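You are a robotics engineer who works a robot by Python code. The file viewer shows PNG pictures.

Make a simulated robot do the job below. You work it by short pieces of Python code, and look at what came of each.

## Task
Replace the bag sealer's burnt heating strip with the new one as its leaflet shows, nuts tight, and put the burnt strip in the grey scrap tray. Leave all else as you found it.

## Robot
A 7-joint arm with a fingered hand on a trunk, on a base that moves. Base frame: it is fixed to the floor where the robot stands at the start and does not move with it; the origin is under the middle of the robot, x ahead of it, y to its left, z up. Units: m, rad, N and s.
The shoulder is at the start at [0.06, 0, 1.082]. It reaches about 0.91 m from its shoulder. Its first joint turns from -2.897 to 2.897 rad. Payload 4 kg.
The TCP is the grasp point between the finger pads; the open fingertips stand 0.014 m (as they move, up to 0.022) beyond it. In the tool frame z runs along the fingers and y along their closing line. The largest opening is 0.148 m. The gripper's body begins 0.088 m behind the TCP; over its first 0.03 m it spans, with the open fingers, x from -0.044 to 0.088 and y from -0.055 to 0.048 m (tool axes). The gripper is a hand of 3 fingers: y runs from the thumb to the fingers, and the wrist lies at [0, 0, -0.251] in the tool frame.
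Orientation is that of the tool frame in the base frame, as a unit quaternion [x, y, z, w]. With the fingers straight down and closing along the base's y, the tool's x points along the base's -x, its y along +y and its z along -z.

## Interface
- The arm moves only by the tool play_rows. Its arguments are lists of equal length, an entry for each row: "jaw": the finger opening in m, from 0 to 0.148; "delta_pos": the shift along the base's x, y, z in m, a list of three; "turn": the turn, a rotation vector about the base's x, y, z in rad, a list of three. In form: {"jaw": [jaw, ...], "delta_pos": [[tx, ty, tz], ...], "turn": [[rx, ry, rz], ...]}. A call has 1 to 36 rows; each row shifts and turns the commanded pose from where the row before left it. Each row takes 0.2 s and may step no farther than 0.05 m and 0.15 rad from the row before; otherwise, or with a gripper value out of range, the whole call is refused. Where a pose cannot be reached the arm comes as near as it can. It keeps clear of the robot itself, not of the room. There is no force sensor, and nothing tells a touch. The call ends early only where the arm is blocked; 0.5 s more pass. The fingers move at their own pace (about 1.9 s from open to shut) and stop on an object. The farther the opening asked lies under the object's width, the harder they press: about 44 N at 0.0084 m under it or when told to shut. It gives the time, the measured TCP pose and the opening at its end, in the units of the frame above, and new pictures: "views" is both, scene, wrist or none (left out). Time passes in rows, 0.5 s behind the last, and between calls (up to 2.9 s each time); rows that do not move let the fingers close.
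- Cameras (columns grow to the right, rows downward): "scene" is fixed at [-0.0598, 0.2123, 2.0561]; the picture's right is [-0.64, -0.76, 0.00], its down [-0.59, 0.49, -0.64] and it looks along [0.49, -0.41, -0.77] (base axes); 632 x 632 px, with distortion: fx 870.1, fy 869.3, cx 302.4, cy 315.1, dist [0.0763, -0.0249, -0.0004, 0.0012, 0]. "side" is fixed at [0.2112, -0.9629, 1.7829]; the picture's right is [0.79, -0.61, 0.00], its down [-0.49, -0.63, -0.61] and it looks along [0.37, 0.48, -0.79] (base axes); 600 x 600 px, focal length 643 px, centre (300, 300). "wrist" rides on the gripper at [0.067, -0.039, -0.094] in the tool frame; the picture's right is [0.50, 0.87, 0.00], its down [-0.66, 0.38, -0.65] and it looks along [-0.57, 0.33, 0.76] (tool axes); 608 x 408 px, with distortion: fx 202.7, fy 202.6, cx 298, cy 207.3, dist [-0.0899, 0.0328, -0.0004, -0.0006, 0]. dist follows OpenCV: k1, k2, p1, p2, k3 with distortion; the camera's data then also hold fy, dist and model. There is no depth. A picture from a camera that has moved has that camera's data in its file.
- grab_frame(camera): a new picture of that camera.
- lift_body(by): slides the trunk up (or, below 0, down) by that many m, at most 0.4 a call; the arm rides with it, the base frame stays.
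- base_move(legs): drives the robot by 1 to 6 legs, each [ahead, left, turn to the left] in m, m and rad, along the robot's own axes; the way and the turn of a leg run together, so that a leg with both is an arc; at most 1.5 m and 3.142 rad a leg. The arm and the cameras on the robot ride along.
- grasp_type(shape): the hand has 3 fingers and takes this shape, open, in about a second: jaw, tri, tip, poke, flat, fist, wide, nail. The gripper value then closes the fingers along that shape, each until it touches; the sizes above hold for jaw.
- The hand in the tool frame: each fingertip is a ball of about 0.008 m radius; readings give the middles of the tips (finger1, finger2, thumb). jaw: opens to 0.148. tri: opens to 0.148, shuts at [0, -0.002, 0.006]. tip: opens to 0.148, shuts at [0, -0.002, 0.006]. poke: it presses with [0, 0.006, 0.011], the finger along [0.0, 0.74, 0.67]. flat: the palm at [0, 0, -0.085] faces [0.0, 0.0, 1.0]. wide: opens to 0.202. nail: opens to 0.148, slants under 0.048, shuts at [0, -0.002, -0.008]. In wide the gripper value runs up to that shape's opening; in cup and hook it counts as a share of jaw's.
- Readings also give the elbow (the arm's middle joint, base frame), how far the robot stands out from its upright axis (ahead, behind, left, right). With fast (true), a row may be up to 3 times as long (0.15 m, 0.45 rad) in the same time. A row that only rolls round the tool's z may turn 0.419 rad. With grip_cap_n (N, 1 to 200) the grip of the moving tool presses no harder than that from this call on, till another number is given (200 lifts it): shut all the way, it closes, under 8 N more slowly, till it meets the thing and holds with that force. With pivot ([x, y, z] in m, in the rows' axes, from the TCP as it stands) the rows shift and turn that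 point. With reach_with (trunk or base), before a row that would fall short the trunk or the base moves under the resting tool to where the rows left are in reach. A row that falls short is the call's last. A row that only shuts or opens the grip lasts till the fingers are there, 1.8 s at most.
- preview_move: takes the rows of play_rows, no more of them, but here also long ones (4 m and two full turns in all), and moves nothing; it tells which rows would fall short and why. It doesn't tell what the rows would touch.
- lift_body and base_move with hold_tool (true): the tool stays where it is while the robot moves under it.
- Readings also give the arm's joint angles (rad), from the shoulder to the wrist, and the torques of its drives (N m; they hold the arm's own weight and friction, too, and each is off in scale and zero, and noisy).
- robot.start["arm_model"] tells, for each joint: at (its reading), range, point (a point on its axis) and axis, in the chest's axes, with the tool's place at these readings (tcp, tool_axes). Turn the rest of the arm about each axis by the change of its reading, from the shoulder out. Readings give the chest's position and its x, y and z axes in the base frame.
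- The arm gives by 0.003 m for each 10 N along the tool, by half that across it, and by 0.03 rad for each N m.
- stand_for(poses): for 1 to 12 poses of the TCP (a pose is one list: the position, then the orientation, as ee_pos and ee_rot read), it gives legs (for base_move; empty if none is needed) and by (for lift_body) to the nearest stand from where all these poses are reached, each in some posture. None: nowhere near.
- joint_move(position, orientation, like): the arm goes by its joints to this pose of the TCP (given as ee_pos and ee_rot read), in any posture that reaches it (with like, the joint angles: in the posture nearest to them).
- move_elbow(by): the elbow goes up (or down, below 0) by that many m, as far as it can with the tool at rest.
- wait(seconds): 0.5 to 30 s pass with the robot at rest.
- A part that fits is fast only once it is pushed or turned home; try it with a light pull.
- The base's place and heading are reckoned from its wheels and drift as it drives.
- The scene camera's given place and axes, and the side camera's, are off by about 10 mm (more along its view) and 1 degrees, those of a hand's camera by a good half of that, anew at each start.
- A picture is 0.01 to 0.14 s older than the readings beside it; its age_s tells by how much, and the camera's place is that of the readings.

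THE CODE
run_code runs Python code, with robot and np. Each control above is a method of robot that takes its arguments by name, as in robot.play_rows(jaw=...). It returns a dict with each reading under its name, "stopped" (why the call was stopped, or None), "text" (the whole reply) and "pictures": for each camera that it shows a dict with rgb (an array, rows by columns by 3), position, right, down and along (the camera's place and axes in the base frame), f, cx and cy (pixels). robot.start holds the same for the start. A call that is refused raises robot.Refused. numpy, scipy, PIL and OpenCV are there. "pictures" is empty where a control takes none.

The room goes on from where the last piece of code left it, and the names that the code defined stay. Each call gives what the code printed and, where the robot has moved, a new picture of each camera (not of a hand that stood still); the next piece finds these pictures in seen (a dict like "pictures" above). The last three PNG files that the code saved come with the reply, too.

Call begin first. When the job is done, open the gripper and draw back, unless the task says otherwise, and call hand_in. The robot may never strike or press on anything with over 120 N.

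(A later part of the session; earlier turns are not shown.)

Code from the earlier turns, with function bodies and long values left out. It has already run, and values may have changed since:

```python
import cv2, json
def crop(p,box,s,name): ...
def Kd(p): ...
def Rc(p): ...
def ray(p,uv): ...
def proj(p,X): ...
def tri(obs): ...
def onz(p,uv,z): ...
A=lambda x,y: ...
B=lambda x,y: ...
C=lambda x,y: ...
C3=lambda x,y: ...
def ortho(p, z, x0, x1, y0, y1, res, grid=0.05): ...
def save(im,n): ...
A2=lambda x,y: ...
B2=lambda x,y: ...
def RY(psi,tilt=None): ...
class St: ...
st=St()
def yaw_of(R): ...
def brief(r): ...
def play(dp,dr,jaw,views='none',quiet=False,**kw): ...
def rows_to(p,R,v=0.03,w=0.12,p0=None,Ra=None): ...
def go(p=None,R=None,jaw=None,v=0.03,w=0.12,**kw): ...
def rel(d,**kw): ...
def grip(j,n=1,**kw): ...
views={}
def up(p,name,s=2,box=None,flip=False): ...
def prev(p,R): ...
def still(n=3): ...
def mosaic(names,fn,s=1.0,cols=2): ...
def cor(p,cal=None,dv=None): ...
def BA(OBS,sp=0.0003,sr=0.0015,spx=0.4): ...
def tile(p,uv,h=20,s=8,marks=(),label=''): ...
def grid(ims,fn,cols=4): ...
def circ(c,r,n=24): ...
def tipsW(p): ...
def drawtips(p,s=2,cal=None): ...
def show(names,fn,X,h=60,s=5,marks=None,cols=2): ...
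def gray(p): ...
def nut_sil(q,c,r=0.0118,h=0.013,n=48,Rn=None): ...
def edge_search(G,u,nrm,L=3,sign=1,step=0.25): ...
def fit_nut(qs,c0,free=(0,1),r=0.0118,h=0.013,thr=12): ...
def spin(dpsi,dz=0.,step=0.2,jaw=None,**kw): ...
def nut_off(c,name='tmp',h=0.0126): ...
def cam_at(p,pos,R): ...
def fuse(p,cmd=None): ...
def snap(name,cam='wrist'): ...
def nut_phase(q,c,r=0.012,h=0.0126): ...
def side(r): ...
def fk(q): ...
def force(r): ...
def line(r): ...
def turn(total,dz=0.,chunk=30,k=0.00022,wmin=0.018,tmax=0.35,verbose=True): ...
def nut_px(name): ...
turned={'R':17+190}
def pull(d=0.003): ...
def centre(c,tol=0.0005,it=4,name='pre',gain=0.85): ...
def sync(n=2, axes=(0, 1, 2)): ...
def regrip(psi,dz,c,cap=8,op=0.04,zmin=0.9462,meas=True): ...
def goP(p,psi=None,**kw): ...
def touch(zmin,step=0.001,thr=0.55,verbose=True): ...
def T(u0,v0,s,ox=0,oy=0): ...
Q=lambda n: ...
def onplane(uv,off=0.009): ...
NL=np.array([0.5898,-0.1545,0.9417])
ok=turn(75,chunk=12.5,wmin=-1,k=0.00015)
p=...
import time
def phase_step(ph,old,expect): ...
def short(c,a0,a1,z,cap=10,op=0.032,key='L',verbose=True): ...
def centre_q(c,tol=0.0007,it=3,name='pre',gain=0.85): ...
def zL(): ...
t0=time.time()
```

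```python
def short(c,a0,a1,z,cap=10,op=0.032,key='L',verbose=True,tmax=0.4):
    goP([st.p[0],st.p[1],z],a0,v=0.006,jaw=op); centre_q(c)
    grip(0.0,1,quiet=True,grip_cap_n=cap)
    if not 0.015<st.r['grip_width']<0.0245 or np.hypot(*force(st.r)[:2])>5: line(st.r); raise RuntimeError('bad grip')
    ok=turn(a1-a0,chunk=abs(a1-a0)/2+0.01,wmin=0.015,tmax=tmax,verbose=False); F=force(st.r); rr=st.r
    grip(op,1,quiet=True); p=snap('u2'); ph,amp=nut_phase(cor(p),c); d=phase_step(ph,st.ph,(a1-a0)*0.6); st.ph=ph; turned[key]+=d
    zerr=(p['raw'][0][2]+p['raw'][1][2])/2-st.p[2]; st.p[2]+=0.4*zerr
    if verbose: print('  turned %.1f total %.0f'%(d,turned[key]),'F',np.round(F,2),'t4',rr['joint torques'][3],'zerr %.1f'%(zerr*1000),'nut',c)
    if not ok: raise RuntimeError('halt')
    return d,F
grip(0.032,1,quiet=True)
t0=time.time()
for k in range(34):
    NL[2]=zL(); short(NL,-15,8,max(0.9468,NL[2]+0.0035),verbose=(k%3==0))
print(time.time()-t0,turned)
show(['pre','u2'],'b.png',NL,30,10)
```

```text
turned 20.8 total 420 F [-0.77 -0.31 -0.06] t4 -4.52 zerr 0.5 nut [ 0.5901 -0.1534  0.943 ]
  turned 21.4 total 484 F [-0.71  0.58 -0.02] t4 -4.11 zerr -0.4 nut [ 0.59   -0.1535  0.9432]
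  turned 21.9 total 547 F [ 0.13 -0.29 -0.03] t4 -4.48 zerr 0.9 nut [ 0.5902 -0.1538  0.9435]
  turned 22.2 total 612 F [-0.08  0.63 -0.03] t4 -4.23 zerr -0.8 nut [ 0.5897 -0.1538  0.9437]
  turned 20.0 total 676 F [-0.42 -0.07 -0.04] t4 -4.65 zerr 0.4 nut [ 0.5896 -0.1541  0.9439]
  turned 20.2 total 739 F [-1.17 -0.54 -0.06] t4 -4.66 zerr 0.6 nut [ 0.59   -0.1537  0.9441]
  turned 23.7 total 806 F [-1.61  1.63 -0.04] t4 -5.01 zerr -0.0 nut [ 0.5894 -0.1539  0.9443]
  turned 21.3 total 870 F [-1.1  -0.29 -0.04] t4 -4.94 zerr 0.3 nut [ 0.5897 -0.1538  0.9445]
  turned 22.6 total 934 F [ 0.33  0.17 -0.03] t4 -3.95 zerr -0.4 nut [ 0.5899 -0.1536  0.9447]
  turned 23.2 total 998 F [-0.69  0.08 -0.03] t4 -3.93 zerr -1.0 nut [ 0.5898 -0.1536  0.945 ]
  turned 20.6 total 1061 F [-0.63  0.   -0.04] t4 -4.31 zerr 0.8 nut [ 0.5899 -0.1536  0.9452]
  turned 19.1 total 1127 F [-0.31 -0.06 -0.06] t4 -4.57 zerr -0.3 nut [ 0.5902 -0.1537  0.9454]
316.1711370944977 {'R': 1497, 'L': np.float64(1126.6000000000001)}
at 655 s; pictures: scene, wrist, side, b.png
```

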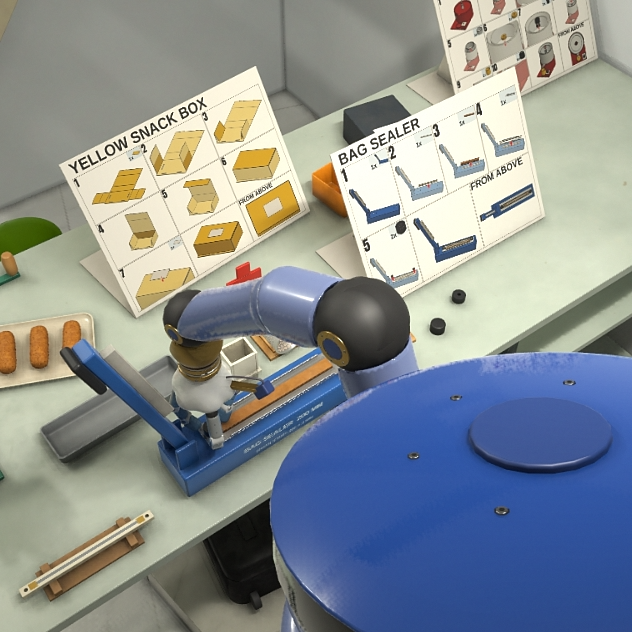

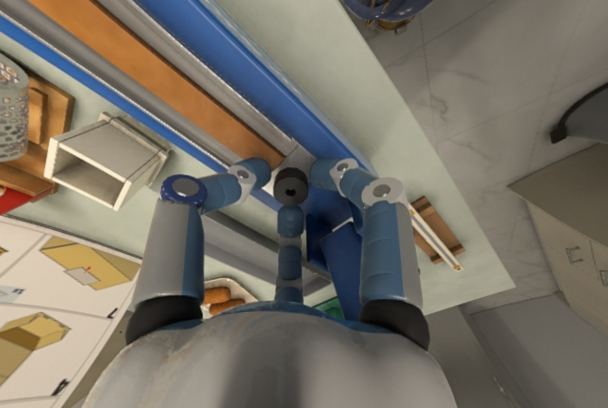

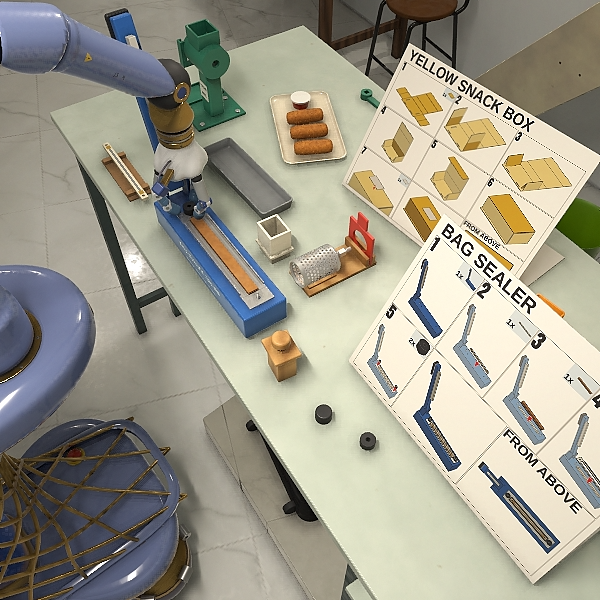

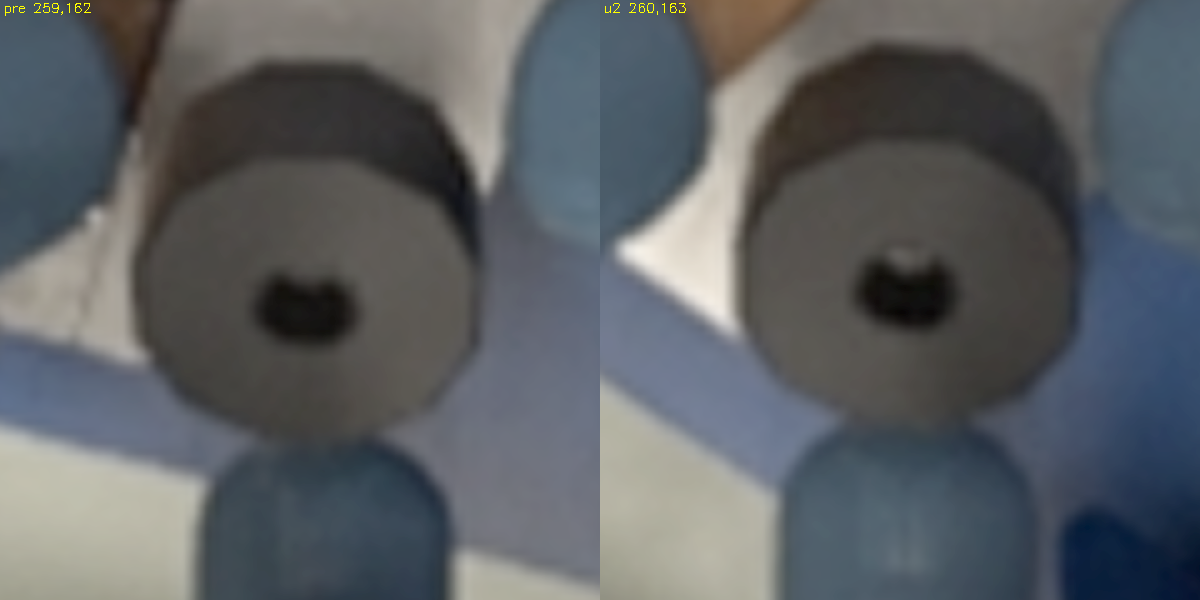

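```python
free=False
for k in range(12):
    NL[2]=zL(); short(NL,-15,8,NL[2]+0.003,verbose=False)
    NL[2]=zL(); goP([st.p[0],st.p[1],NL[2]+0.003],-15,v=0.006,jaw=0.032); centre_q(NL); grip(0.0,1,quiet=True,grip_cap_n=8)
    if not turn(23,chunk=12,wmin=0.015,verbose=False): break
    t2,t4=st.r['joint torques'][1],st.r['joint torques'][3]
    dz=pull(0.003); print('   dt2 %.2f dt4 %.2f'%(st.r['joint torques'][1]-t2,st.r['joint torques'][3]-t4),turned['L']+22)
    if dz>0.0019 and st.r['joint torques'][3]>-4.9: free=True; turned['L']+=22; break
    rel([0,0,-0.003],quiet=True); grip(0.032,1,quiet=True); p=snap('u2'); ph,amp=nut_phase(cor(p),NL); turned['L']+=phase_step(ph,st.ph,16); st.ph=ph
    st.p[2]+=0.5*((p['raw'][0][2]+p['raw'][1][2])/2-st.p[2])
print(free,turned)
grid([tile(views[n],(291,191),30,8,label=n) for n in ('p0','p1')],'a.png',2)
```

```text
psi 8 cmd [ 0.5894 -0.1543  0.9515] err [ 0.2  0.9 -1.6] w 0.0204 tipz [0.0057, 0.0054, 0.0062] F [ 1.24 -1.68 -0.02] t2,t4 -9.96 -5.01
pull: px [290.0399 192.4694] [289.6071 191.7475] hand rose 0.6 mm
   dt2 -1.25 dt4 -0.50 1170.0000000000002
psi 8 cmd [ 0.5906 -0.1542  0.9517] err [-0.1 -0.2 -1.9] w 0.0209 tipz [0.0056, 0.0059, 0.0056] F [ 1.14 -0.14 -0.01] t2,t4 -9.78 -4.84
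pull: px [290.0546 192.203 ] [290.2339 192.1606] hand rose 1.2 mm
   dt2 -1.73 dt4 -1.75 1214.4
psi 8 cmd [ 0.5903 -0.1537  0.9518] err [ 0.4 -0.  -1.3] w 0.0211 tipz [0.0062, 0.0063, 0.0048] F [-0.36  0.21  0.02] t2,t4 -9.39 -5.18
pull: px [290.0198 191.3525] [289.9946 190.667 ] hand rose 1.1 mm
   dt2 -1.34 dt4 -1.03 1255.3000000000002
psi 8 cmd [ 0.5896 -0.154   0.952 ] err [ 1.1  0.1 -3.6] w 0.0206 tipz [0.0062, 0.0059, 0.0058] F [ 0.39 -0.56  0.  ] t2,t4 -9.72 -5.31
pull: px [289.406  192.9328] [289.5729 192.3225] hand rose -0.6 mm
   dt2 -0.85 dt4 -1.39 1300.1000000000001
psi 8 cmd [ 0.59   -0.1542  0.9521] err [ 0.4  0.2 -2.2] w 0.0198 tipz [0.0065, 0.0065, 0.0054] F [ 1.13  1.2  -0.03] t2,t4 -9.91 -4.76
pull: px [289.695  193.1423] [290.0211 191.7536] hand rose 1.1 mm
   dt2 -0.88 dt4 -0.50 1343.3000000000002
psi 8 cmd [ 0.5905 -0.1539  0.9522] err [ 0.1 -0.  -2.1] w 0.0208 tipz [0.0056, 0.0058, 0.0043] F [ 0.04 -0.64 -0.02] t2,t4 -10.03 -5.39
pull: px [290.1549 191.8891] [290.1267 191.6775] hand rose 0.4 mm
   dt2 -1.91 dt4 -1.05 1386.7000000000003
psi 8 cmd [ 0.59   -0.1533  0.9524] err [ 0.8  1.3 -2.4] w 0.0186 tipz [0.0057, 0.0057, 0.0057] F [-1.02  0.37 -0.02] t2,t4 -9.76 -5.58
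pull: px [288.7013 191.4569] [288.7629 190.9549] hand rose -0.2 mm
   dt2 -1.13 dt4 -0.81 1429.3000000000002
psi 8 cmd [ 0.5909 -0.1534  0.9525] err [-0.2  0.3 -1.9] w 0.0194 tipz [0.0052, 0.0068, 0.0052] F [0.12 0.2  0.05] t2,t4 -8.01 -4.19
pull: px [289.7969 192.6415] [289.2976 192.7465] hand rose 2.9 mm
   dt2 0.05 dt4 -0.43 1473.0000000000002
True {'R': 1497, 'L': np.float64(1473.0000000000002)}
at 752 s; pictures: scene, wrist, side, a.png
```

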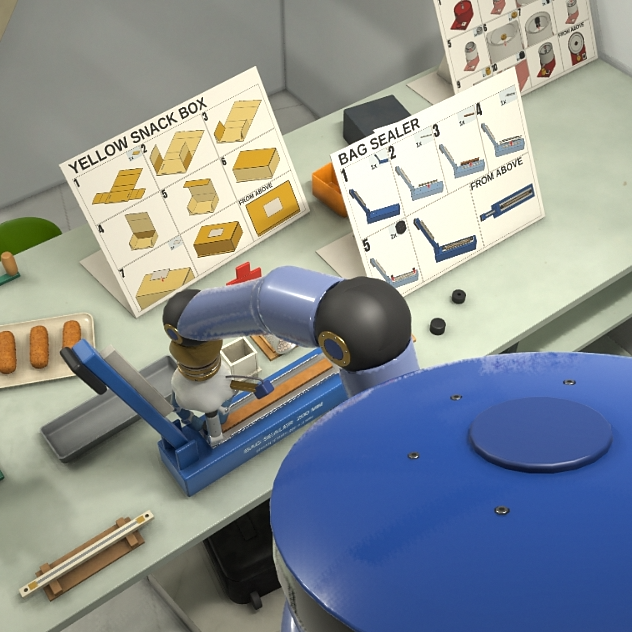

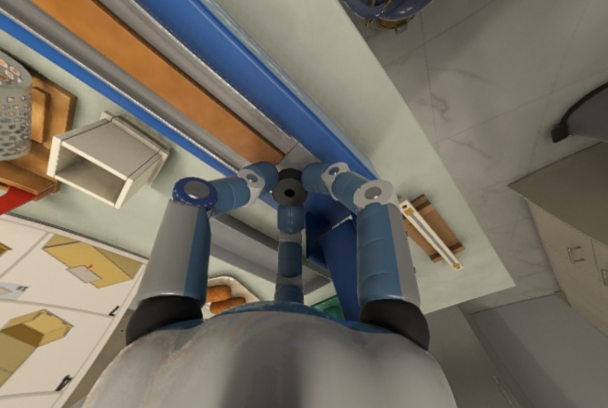

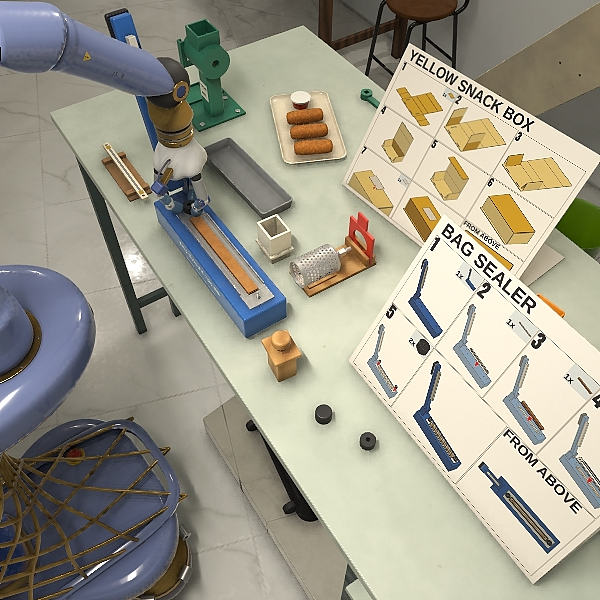

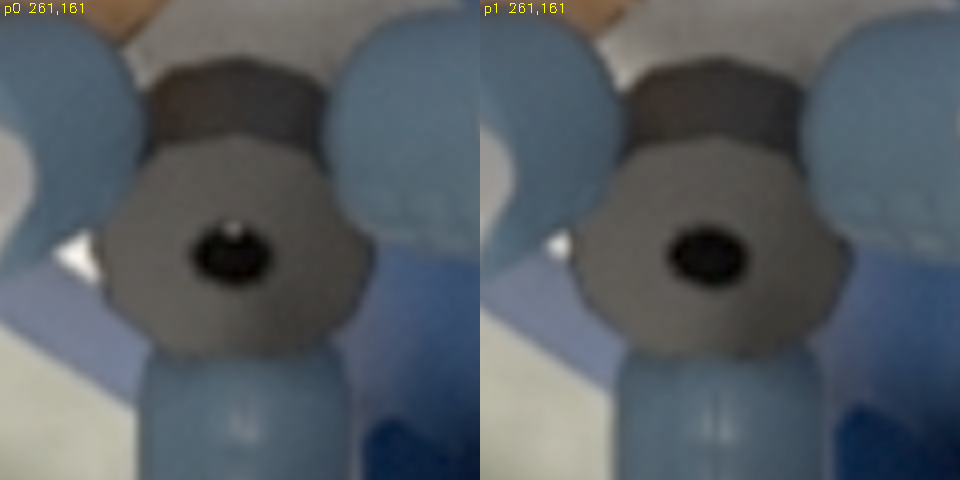

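```python
for i in range(4):
    rel([0,0,0.005],v=0.0025,quiet=True); line(st.r)
    if np.hypot(*force(st.r)[:2])>4: raise RuntimeError('side')
p=snap('liftL'); print(nut_px('liftL'))
goP([0.59,-0.26,1.0],0,v=0.02); goP([0.785,-0.27,0.985],-30); sync(); brief(st.r); p=snap('pk')
save(np.hstack([ortho(cor(p),0.86,0.64,0.90,-0.44,-0.14,0.0005,0.02),ortho(cor(p),0.925,0.64,0.90,-0.44,-0.14,0.0005,0.02)]),'a.png')
save(np.hstack([ortho(Q('t3'),0.86,0.64,0.90,-0.44,-0.14,0.0005,0.02),ortho(Q('t3'),0.925,0.64,0.90,-0.44,-0.14,0.0005,0.02)]),'b.png')
```

```text
psi 8 cmd [ 0.5909 -0.1534  0.9575] err [0.4 0.2 0.1] w 0.0193 tipz [0.0057, 0.0068, 0.0052] F [-1.59  0.01  0.05] t2,t4 -8.23 -4.8
psi 8 cmd [ 0.5909 -0.1534  0.9625] err [ 1.2 -0.3 -0.7] w 0.0193 tipz [0.0057, 0.0068, 0.0052] F [-0.14  0.1  -0.01] t2,t4 -8.16 -3.95
psi 8 cmd [ 0.5909 -0.1534  0.9675] err [ 0.5  0.1 -0.9] w 0.0193 tipz [0.0057, 0.0068, 0.0052] F [0.24 0.2  0.  ] t2,t4 -7.91 -4.27
psi 8 cmd [ 0.5909 -0.1534  0.9725] err [ 0.8 -0.1  0.4] w 0.0193 tipz [0.0057, 0.0068, 0.0052] F [ 0.38 -0.1  -0.04] t2,t4 -7.53 -4.28
(array([289.2826, 192.4569]), array([0.8357, 0.0572]), 37)
t 759.3 pos [0.7852, -0.2698, 0.9845] yaw -30.3 zax [-0.0044 -0.0009 -1.    ] w 0.0202 q [0.11, 0.881, -0.016, 0.902, 0.012, 1.36, -1.166] stop None
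at 759 s; pictures: scene, wrist, side, a.png, b.png
```

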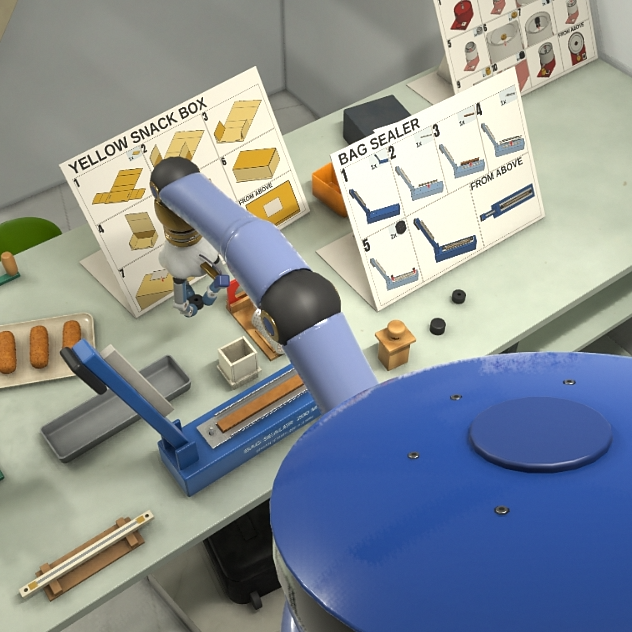

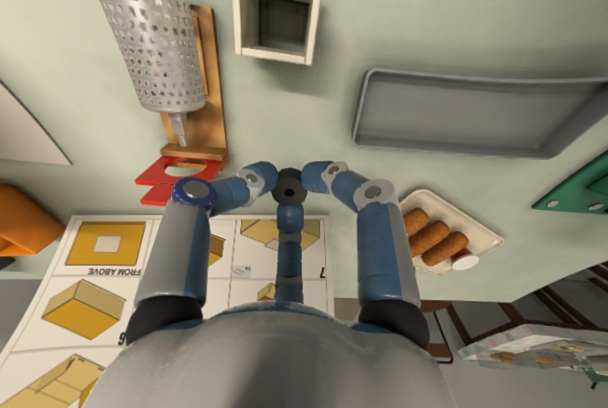

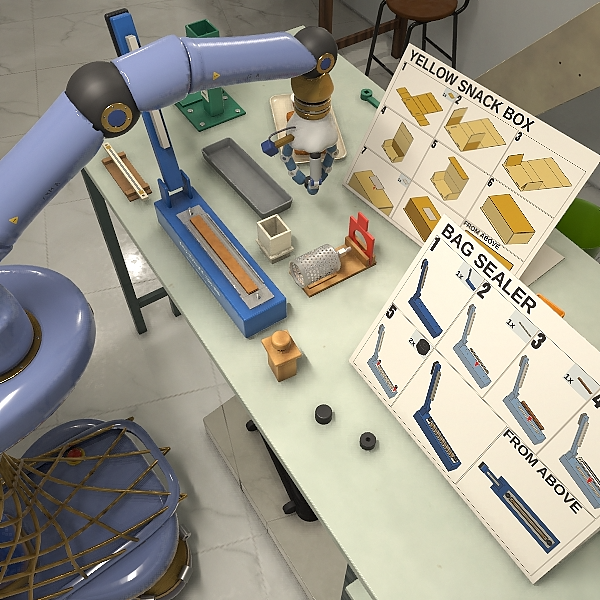

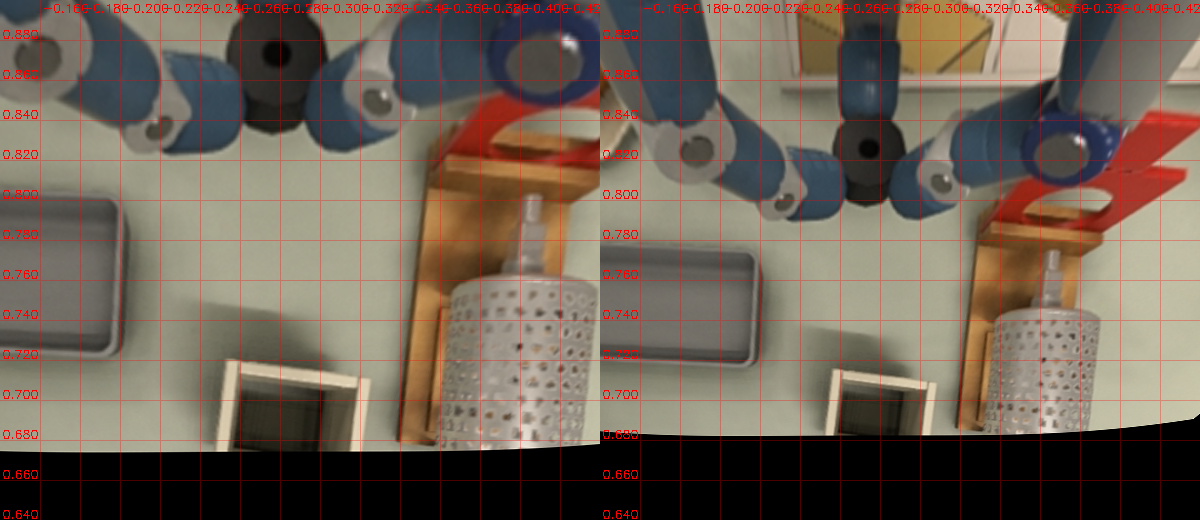

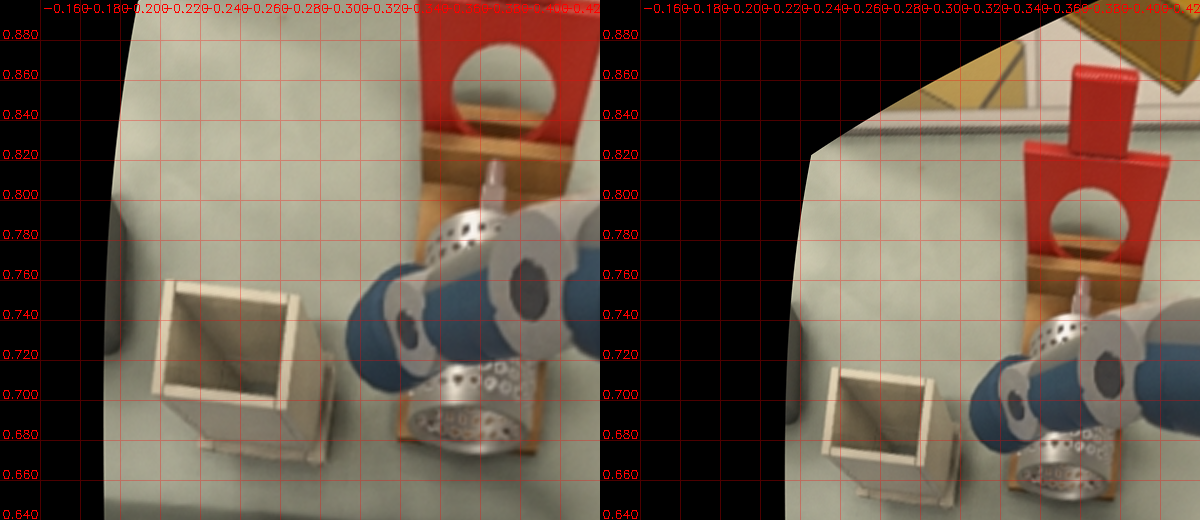

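```python
goP([0.785,-0.266,0.892],v=0.012); sync(2,(2,)); goP([0.785,-0.266,0.883],v=0.004); print(touch(0.874))
rel([0,0,0.0012],quiet=True); grip(0.038,1,quiet=True); goP([0.785,-0.266,0.90],v=0.006); p=snap('parkL')
PL=fit_nut([cor(p)],np.array([0.785,-0.266,0.8775]),r=0.012,h=0.0126); print(PL); PL=PL[0][:3]
goP([0.785,-0.266,0.99],v=0.015); goP([0.60,-0.275,0.99],-30); grip(0.11,1,quiet=True,grip_cap_n=8); sync(); snap('f1')
goP([0.555,-0.275,0.985],-94); sync(); snap('f2')
up(views['f1'],'a.png',2); up(views['f2'],'b.png',2)
```

```text
psi -30 cmd [ 0.785 -0.266  0.882] err [ 0.1  0.2 -0.3] w 0.0202 tipz [0.0057, 0.0062, 0.0052] F [-0.16  0.33  0.05] t2,t4 -13.8 -4.39
psi -30 cmd [ 0.785 -0.266  0.881] err [ 1.4 -0.6  0.9] w 0.0202 tipz [0.0057, 0.0062, 0.0052] F [ 0.11 -0.09 -0.02] t2,t4 -13.5 -4.62
psi -30 cmd [ 0.785 -0.266  0.88 ] err [1.3 1.1 1.5] w 0.0202 tipz [0.0057, 0.0062, 0.0052] F [-0.14  0.12  0.01] t2,t4 -13.57 -4.41
psi -30 cmd [ 0.785 -0.266  0.879] err [ 2.  -0.2 -0.4] w 0.0202 tipz [0.0057, 0.0062, 0.0052] F [-0.42  0.46  0.01] t2,t4 -13.15 -4.16
psi -30 cmd [ 0.785 -0.266  0.878] err [ 0.3 -1.7  1.9] w 0.0209 tipz [0.0057, 0.0069, 0.0053] F [ 0.36  0.42 -0.01] t2,t4 -12.65 -3.87
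psi -30 cmd [ 0.785 -0.266  0.877] err [-0.3 -1.8  1.8] w 0.0206 tipz [0.0057, 0.0054, 0.0053] F [ 0.93 -0.07  0.04] t2,t4 -11.84 -2.98
True
(array([ 0.7845, -0.2663,  0.8775,  0.012 ,  0.0126]), 0.15135215887658263, 49)
at 778 s; pictures: scene, wrist, side, a.png, b.png
```

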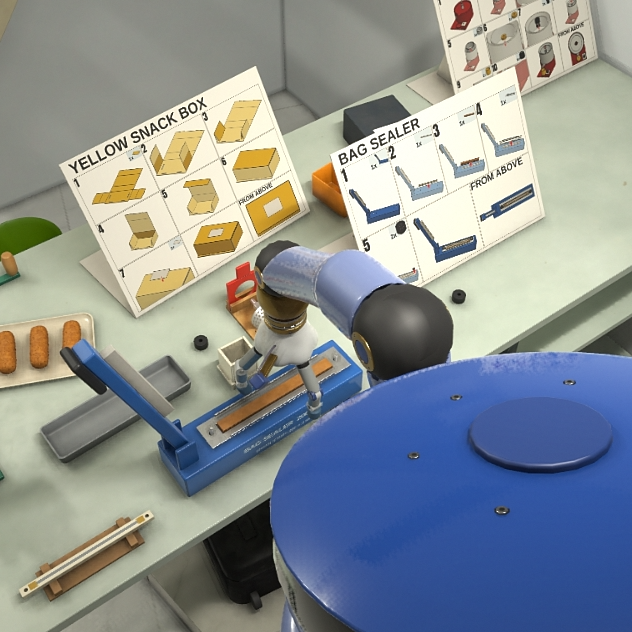

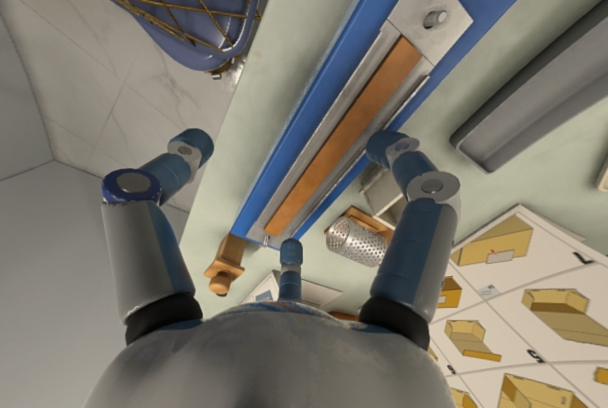

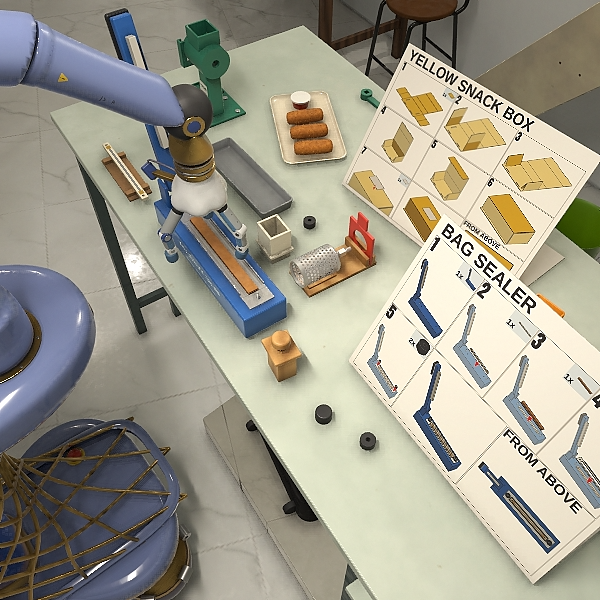

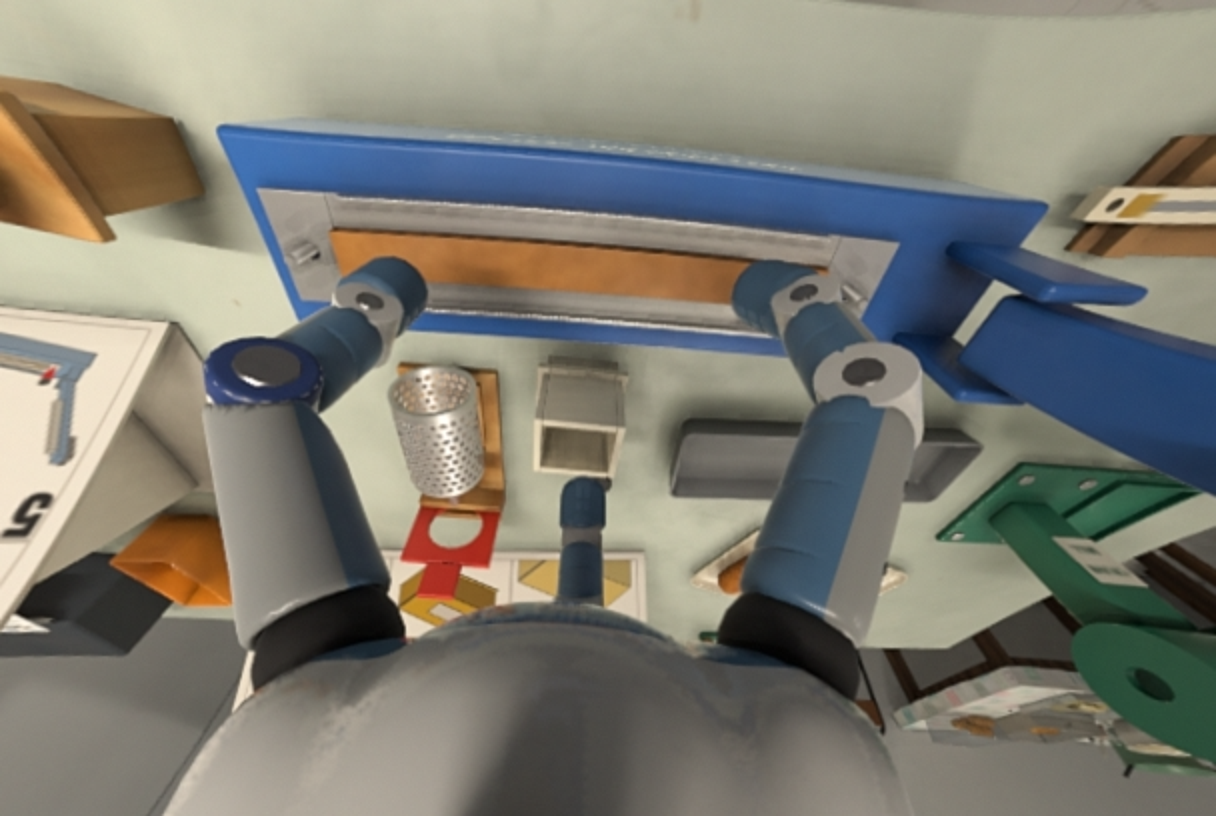

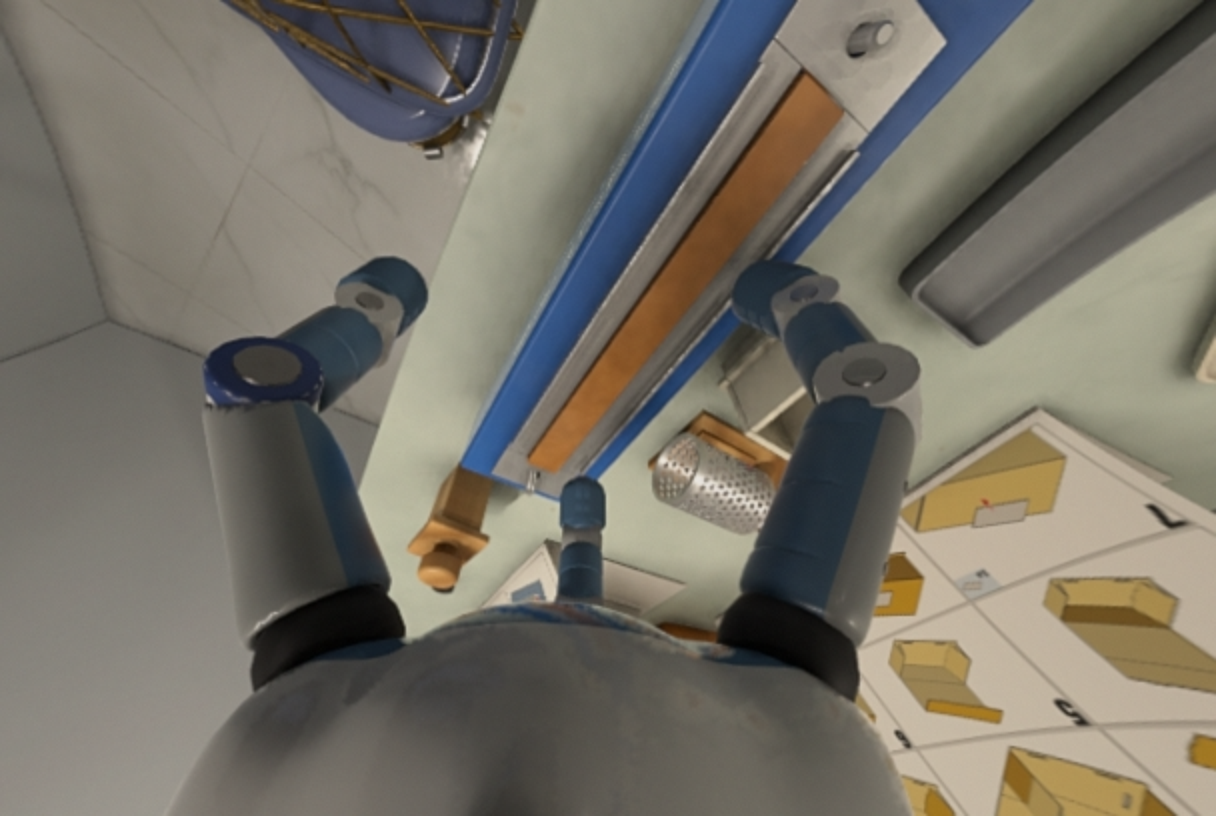

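```python
def sample(p,W):
    sh=W.shape[:-1]; c=(W.reshape(-1,3)-p['position'])@Rc(p).T
    K,d=Kd(p); zz=np.maximum(c[:,2],1e-6);x=c[:,0]/zz;y=c[:,1]/zz;r2=np.minimum(x*x+y*y,50)
    f=1+d[0]*r2+d[1]*r2*r2
    xd=x*f+2*d[2]*x*y+d[3]*(r2+2*x*x);yd=y*f+d[2]*(r2+2*y*y)+2*d[3]*x*y
    u=(K[0,0]*xd+K[0,2]).reshape(sh).astype(np.float32);v=(K[1,1]*yd+K[1,2]).reshape(sh).astype(np.float32)
    return cv2.remap(p['rgb'],u,v,cv2.INTER_CUBIC)
def axes(th):
    t=np.radians(th); return np.array([-np.sin(t),np.cos(t),0]),np.array([np.cos(t),np.sin(t),0])   # along (to the left), across (away)
def oview(p,F,z,a0,a1,b0,b1,res=0.00025,g=0.01,gam=0.75,label=''):
    e,n=axes(F[2]); A=np.arange(a1,a0,-res);Bv=np.arange(b1,b0,-res)
    W=np.array([F[0],F[1],z])+A[None,:,None]*e+Bv[:,None,None]*n
    im=(255*(sample(p,W)/255.)**gam).astype(np.uint8)
    if g:
        ov=im.copy()
        for a in np.arange(np.ceil(a0/g-1e-6)*g,a1,g):
            c=int(round((a1-a)/res)); cv2.line(ov,(c,0),(c,im.shape[0]),(255,0,0),1)
            if g/res>=30 or round(a/g)%2==0:
                for o in (im,ov): cv2.putText(o,'%.0f'%(a*1000),(c+1,10),0,0.35,(255,255,0),1)
        for b in np.arange(np.ceil(b0/g-1e-6)*g,b1,g):
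            c=int(round((b1-b)/res)); cv2.line(ov,(0,c),(im.shape[1],c),(255,0,0),1)
            for o in (im,ov): cv2.putText(o,'%.0f'%(b*1000),(1,c-1),0,0.35,(255,255,0),1)
        im=cv2.addWeighted(im,0.75,ov,0.25,0)
    if label: cv2.putText(im,label,(25,im.shape[0]-4),0,0.45,(0,255,0),1)
    return im
SF=np.array([0.5815,-0.2736,-4.06])
save(np.vstack([oview(cor(views['f1']),SF,0.925,-0.15,0.15,-0.05,0.05,0.00022),oview(cor(views['f2']),SF,0.925,-0.15,0.15,-0.05,0.05,0.00022)]),'a.png')
SF0=np.array([0.579,-0.2723,-5.0])
ims=[]
for z in (0.914,0.917,0.920):
    ims+=[oview(Q(n),SF0,z,-0.15,-0.08,-0.055,0.055,0.0003,label='%s %.3f'%(n,z)) for n in ('c1','c3','c2','c7','t1')]
grid(ims,'b.png',5)
```

```text
at 778 s; pictures: a.png, b.png
```

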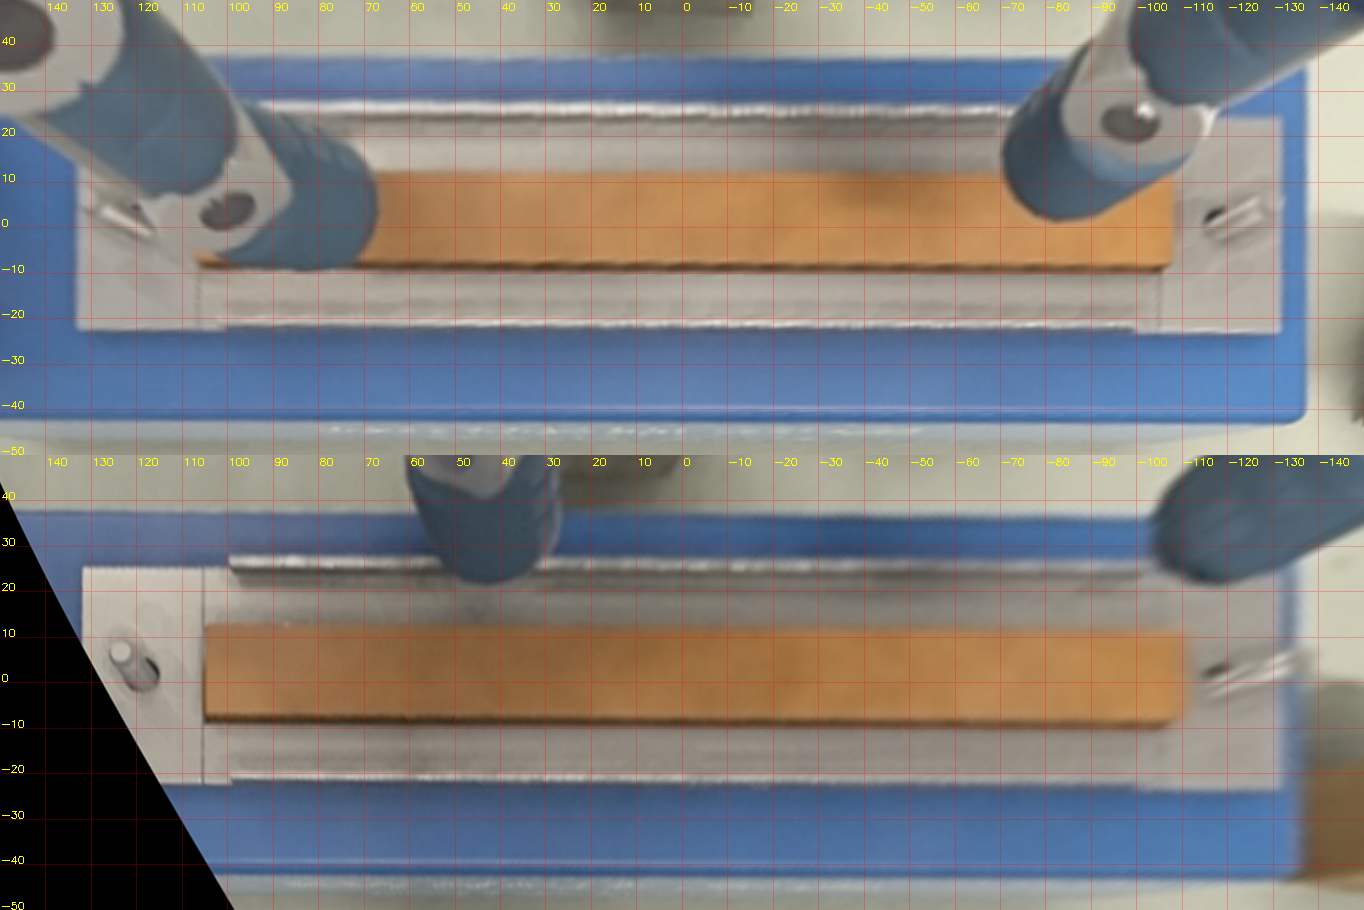

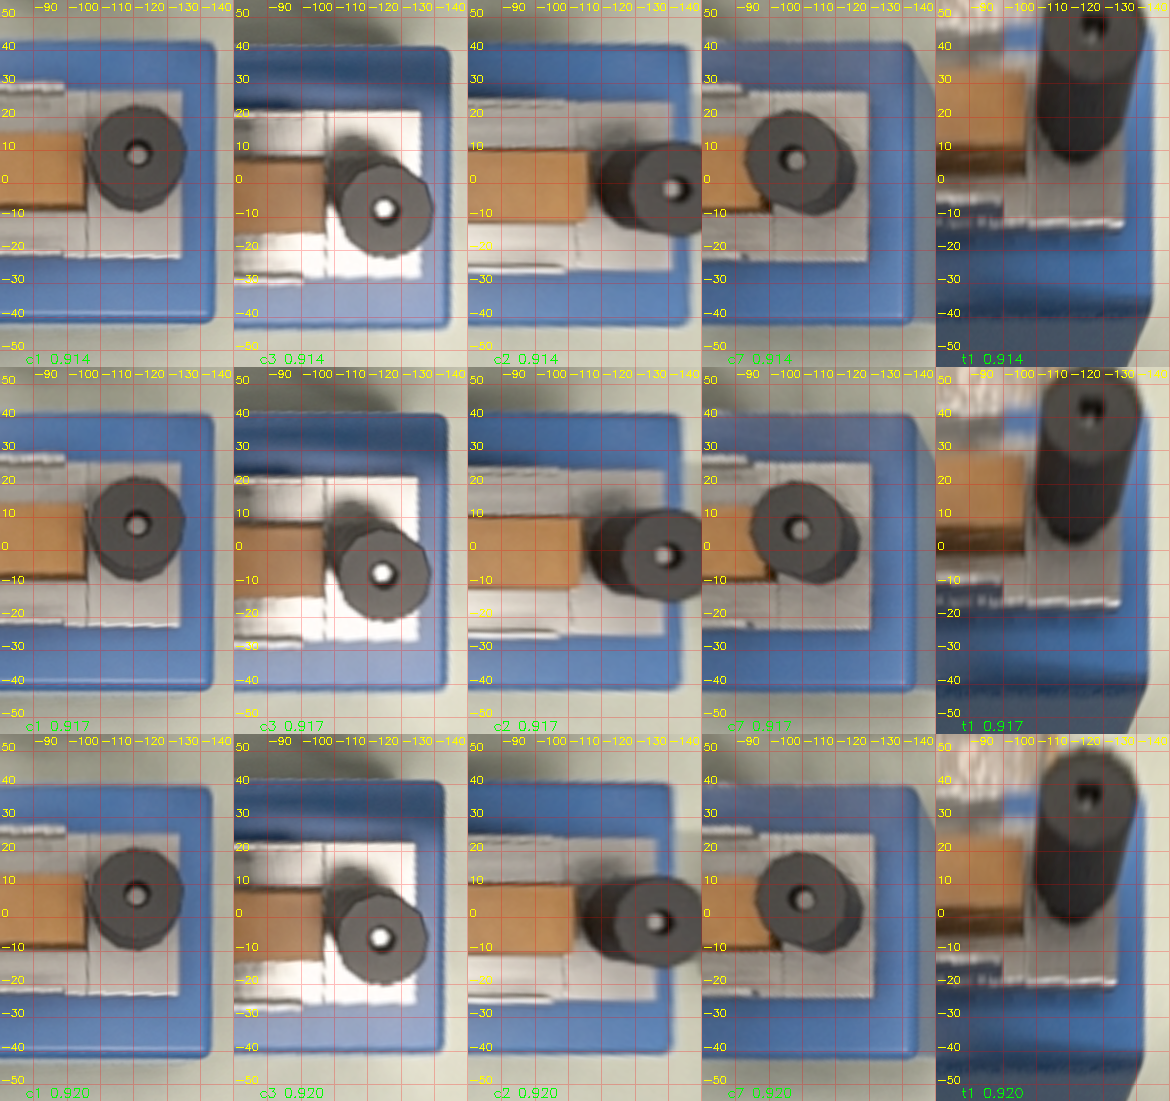

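```python
e,n=axes(SF[2]); FC=np.array([SF[0],SF[1],0])+0.0005*e+0.001*n
G=FC-0.0100*n
goP([G[0],G[1],0.975],-34.06,jaw=0.092); sync(); goP([G[0],G[1],0.95],v=0.008); goP([G[0],G[1],0.938],v=0.004); sync(); line(st.r)
print(touch(0.931,step=0.001,thr=0.45)); p=snap('fg0'); print(st.r['fingertips'])
up(p,'a.png',2)
save(oview(cor(p),SF,0.927,-0.15,0.15,-0.06,0.06,0.00022),'b.png')
```

```text
psi -34 cmd [ 0.5731 -0.2725  0.9376] err [-0.3 -0.5  0.1] w 0.0923 tipz [0.0059, 0.0063, 0.0065] F [ 0.08 -0.02  0.  ] t2,t4 -7.96 -3.86
psi -34 cmd [ 0.5731 -0.2725  0.9366] err [-1.6 -1.4  0.4] w 0.0923 tipz [0.0059, 0.0063, 0.0065] F [-0.15 -0.16 -0.02] t2,t4 -7.88 -3.68
psi -34 cmd [ 0.5731 -0.2725  0.9356] err [-1.6 -1.4  1.4] w 0.0923 tipz [0.0059, 0.0063, 0.0065] F [-0.15  0.26  0.03] t2,t4 -7.68 -3.59
psi -34 cmd [ 0.5731 -0.2725  0.9346] err [-0.2 -1.1 -0.2] w 0.0923 tipz [0.0059, 0.0063, 0.0065] F [ 0.26 -0.66 -0.04] t2,t4 -8.07 -3.9
psi -34 cmd [ 0.5731 -0.2725  0.9336] err [-0.2 -1.1  0.5] w 0.0923 tipz [0.0059, 0.0063, 0.0065] F [ 0.22 -0.11 -0.03] t2,t4 -7.12 -3.57
psi -34 cmd [ 0.5731 -0.2725  0.9326] err [-1.3 -1.6  1.7] w 0.0922 tipz [0.0045, 0.0063, 0.0065] F [-0.26  0.1  -0.03] t2,t4 -6.36 -3.08
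True
[[0.0475, 0.0276, 0.0045], [-0.0462, 0.0266, 0.0063], [-0.0005, -0.0535, 0.0065]]
at 785 s; pictures: scene, wrist, side, a.png, b.png
```

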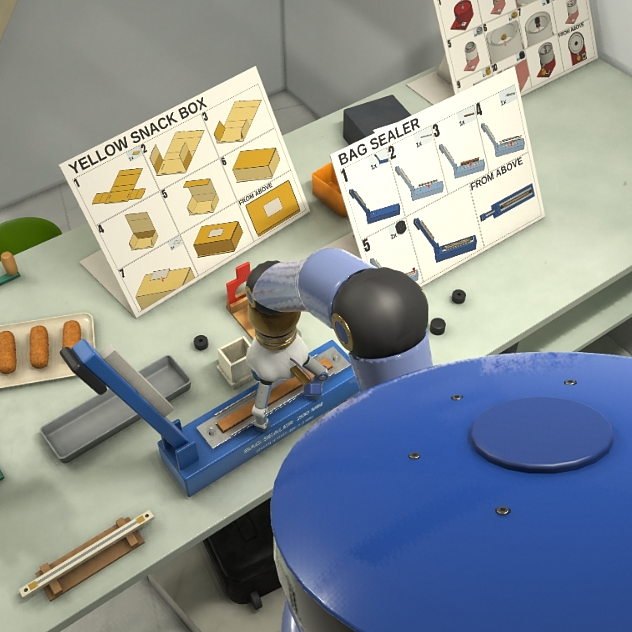

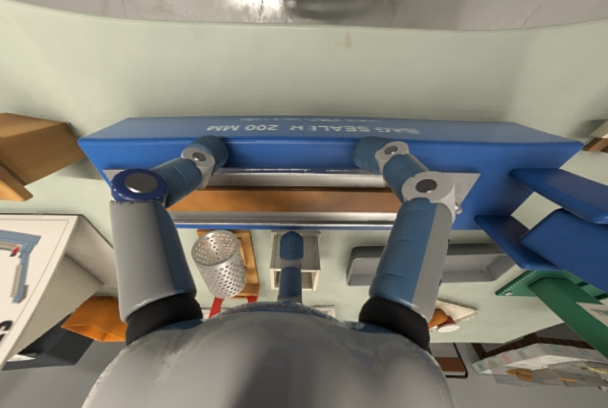

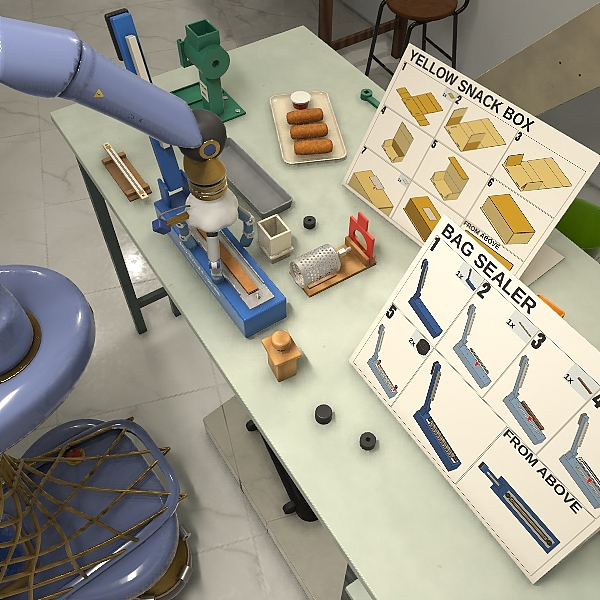

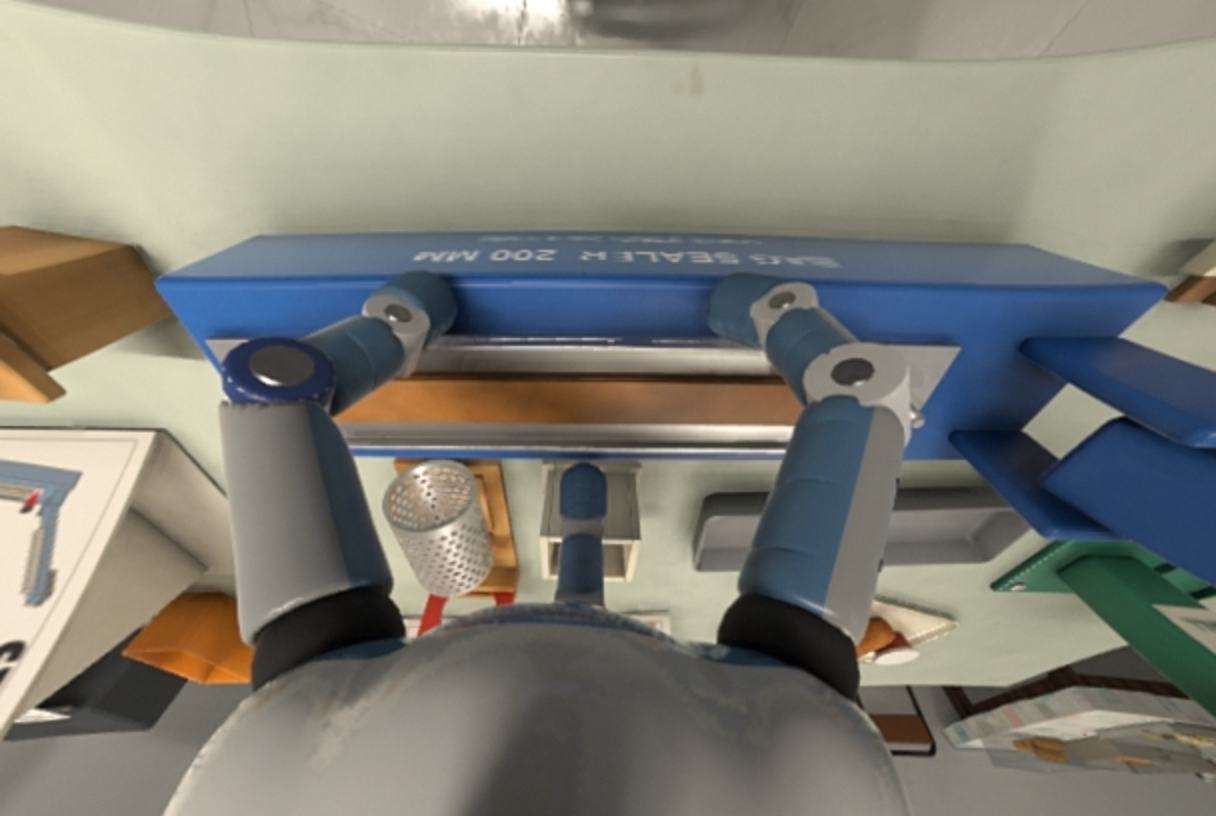

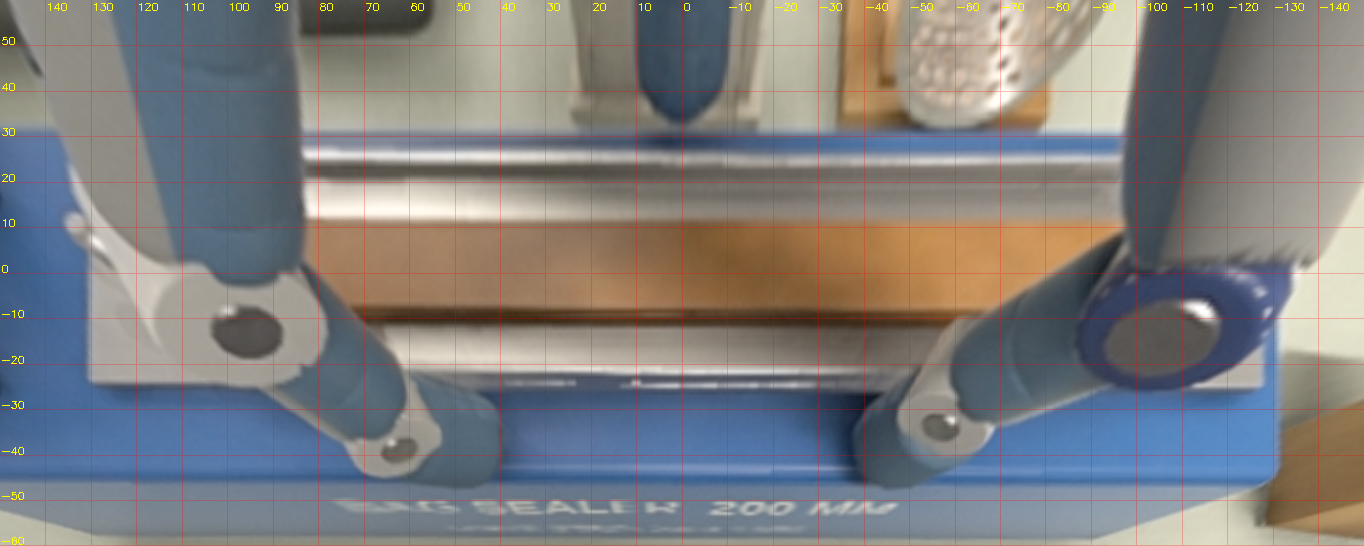

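```python
rel([0,0,0.002],quiet=True); line(st.r)
grip(0.0,1,quiet=True,grip_cap_n=7); still(2); line(st.r); print(st.r['fingertips']); snap('fg1')
for i in range(3):
    rel([0,0,0.002],quiet=True); line(st.r)
snap('fg2'); print(st.r['fingertips'])
save(np.vstack([cv2.resize(views[n]['rgb'][110:260,60:520],None,fx=3,fy=3,interpolation=cv2.INTER_CUBIC) for n in ('fg1','fg2')]),'a.png')
```

```text
psi -34 cmd [ 0.5731 -0.2725  0.9346] err [ 0.  -1.1 -0.1] w 0.0922 tipz [0.0067, 0.0063, 0.0065] F [0.23 0.88 0.05] t2,t4 -7.29 -3.64
psi -34 cmd [ 0.5731 -0.2725  0.9346] err [-1.8 -0.6 -0.3] w 0.0593 tipz [0.0047, 0.0048, 0.0051] F [-5.23  0.49 -0.01] t2,t4 -8.0 -5.56
[[0.029, 0.0143, 0.0047], [-0.0374, 0.0203, 0.0048], [-0.0007, -0.0354, 0.0051]]
psi -34 cmd [ 0.5731 -0.2725  0.9366] err [-2.4 -0.  -1.5] w 0.0561 tipz [0.0046, 0.0056, 0.0046] F [-7.15 -0.32 -0.1 ] t2,t4 -8.73 -6.65
psi -34 cmd [ 0.5731 -0.2725  0.9386] err [-3.3 -0.8  0.1] w 0.0556 tipz [0.0049, 0.0048, 0.0053] F [-6.87 -0.13 -0.1 ] t2,t4 -8.71 -5.99
psi -34 cmd [ 0.5731 -0.2725  0.9406] err [-2.4  0.2 -0.5] w 0.0538 tipz [0.0049, 0.0043, 0.0053] F [-7.55  0.23 -0.03] t2,t4 -8.14 -6.24
[[0.0263, 0.0121, 0.0049], [-0.0326, 0.0192, 0.0043], [-0.0003, -0.0329, 0.0053]]
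at 791 s; pictures: scene, wrist, side, a.png
```

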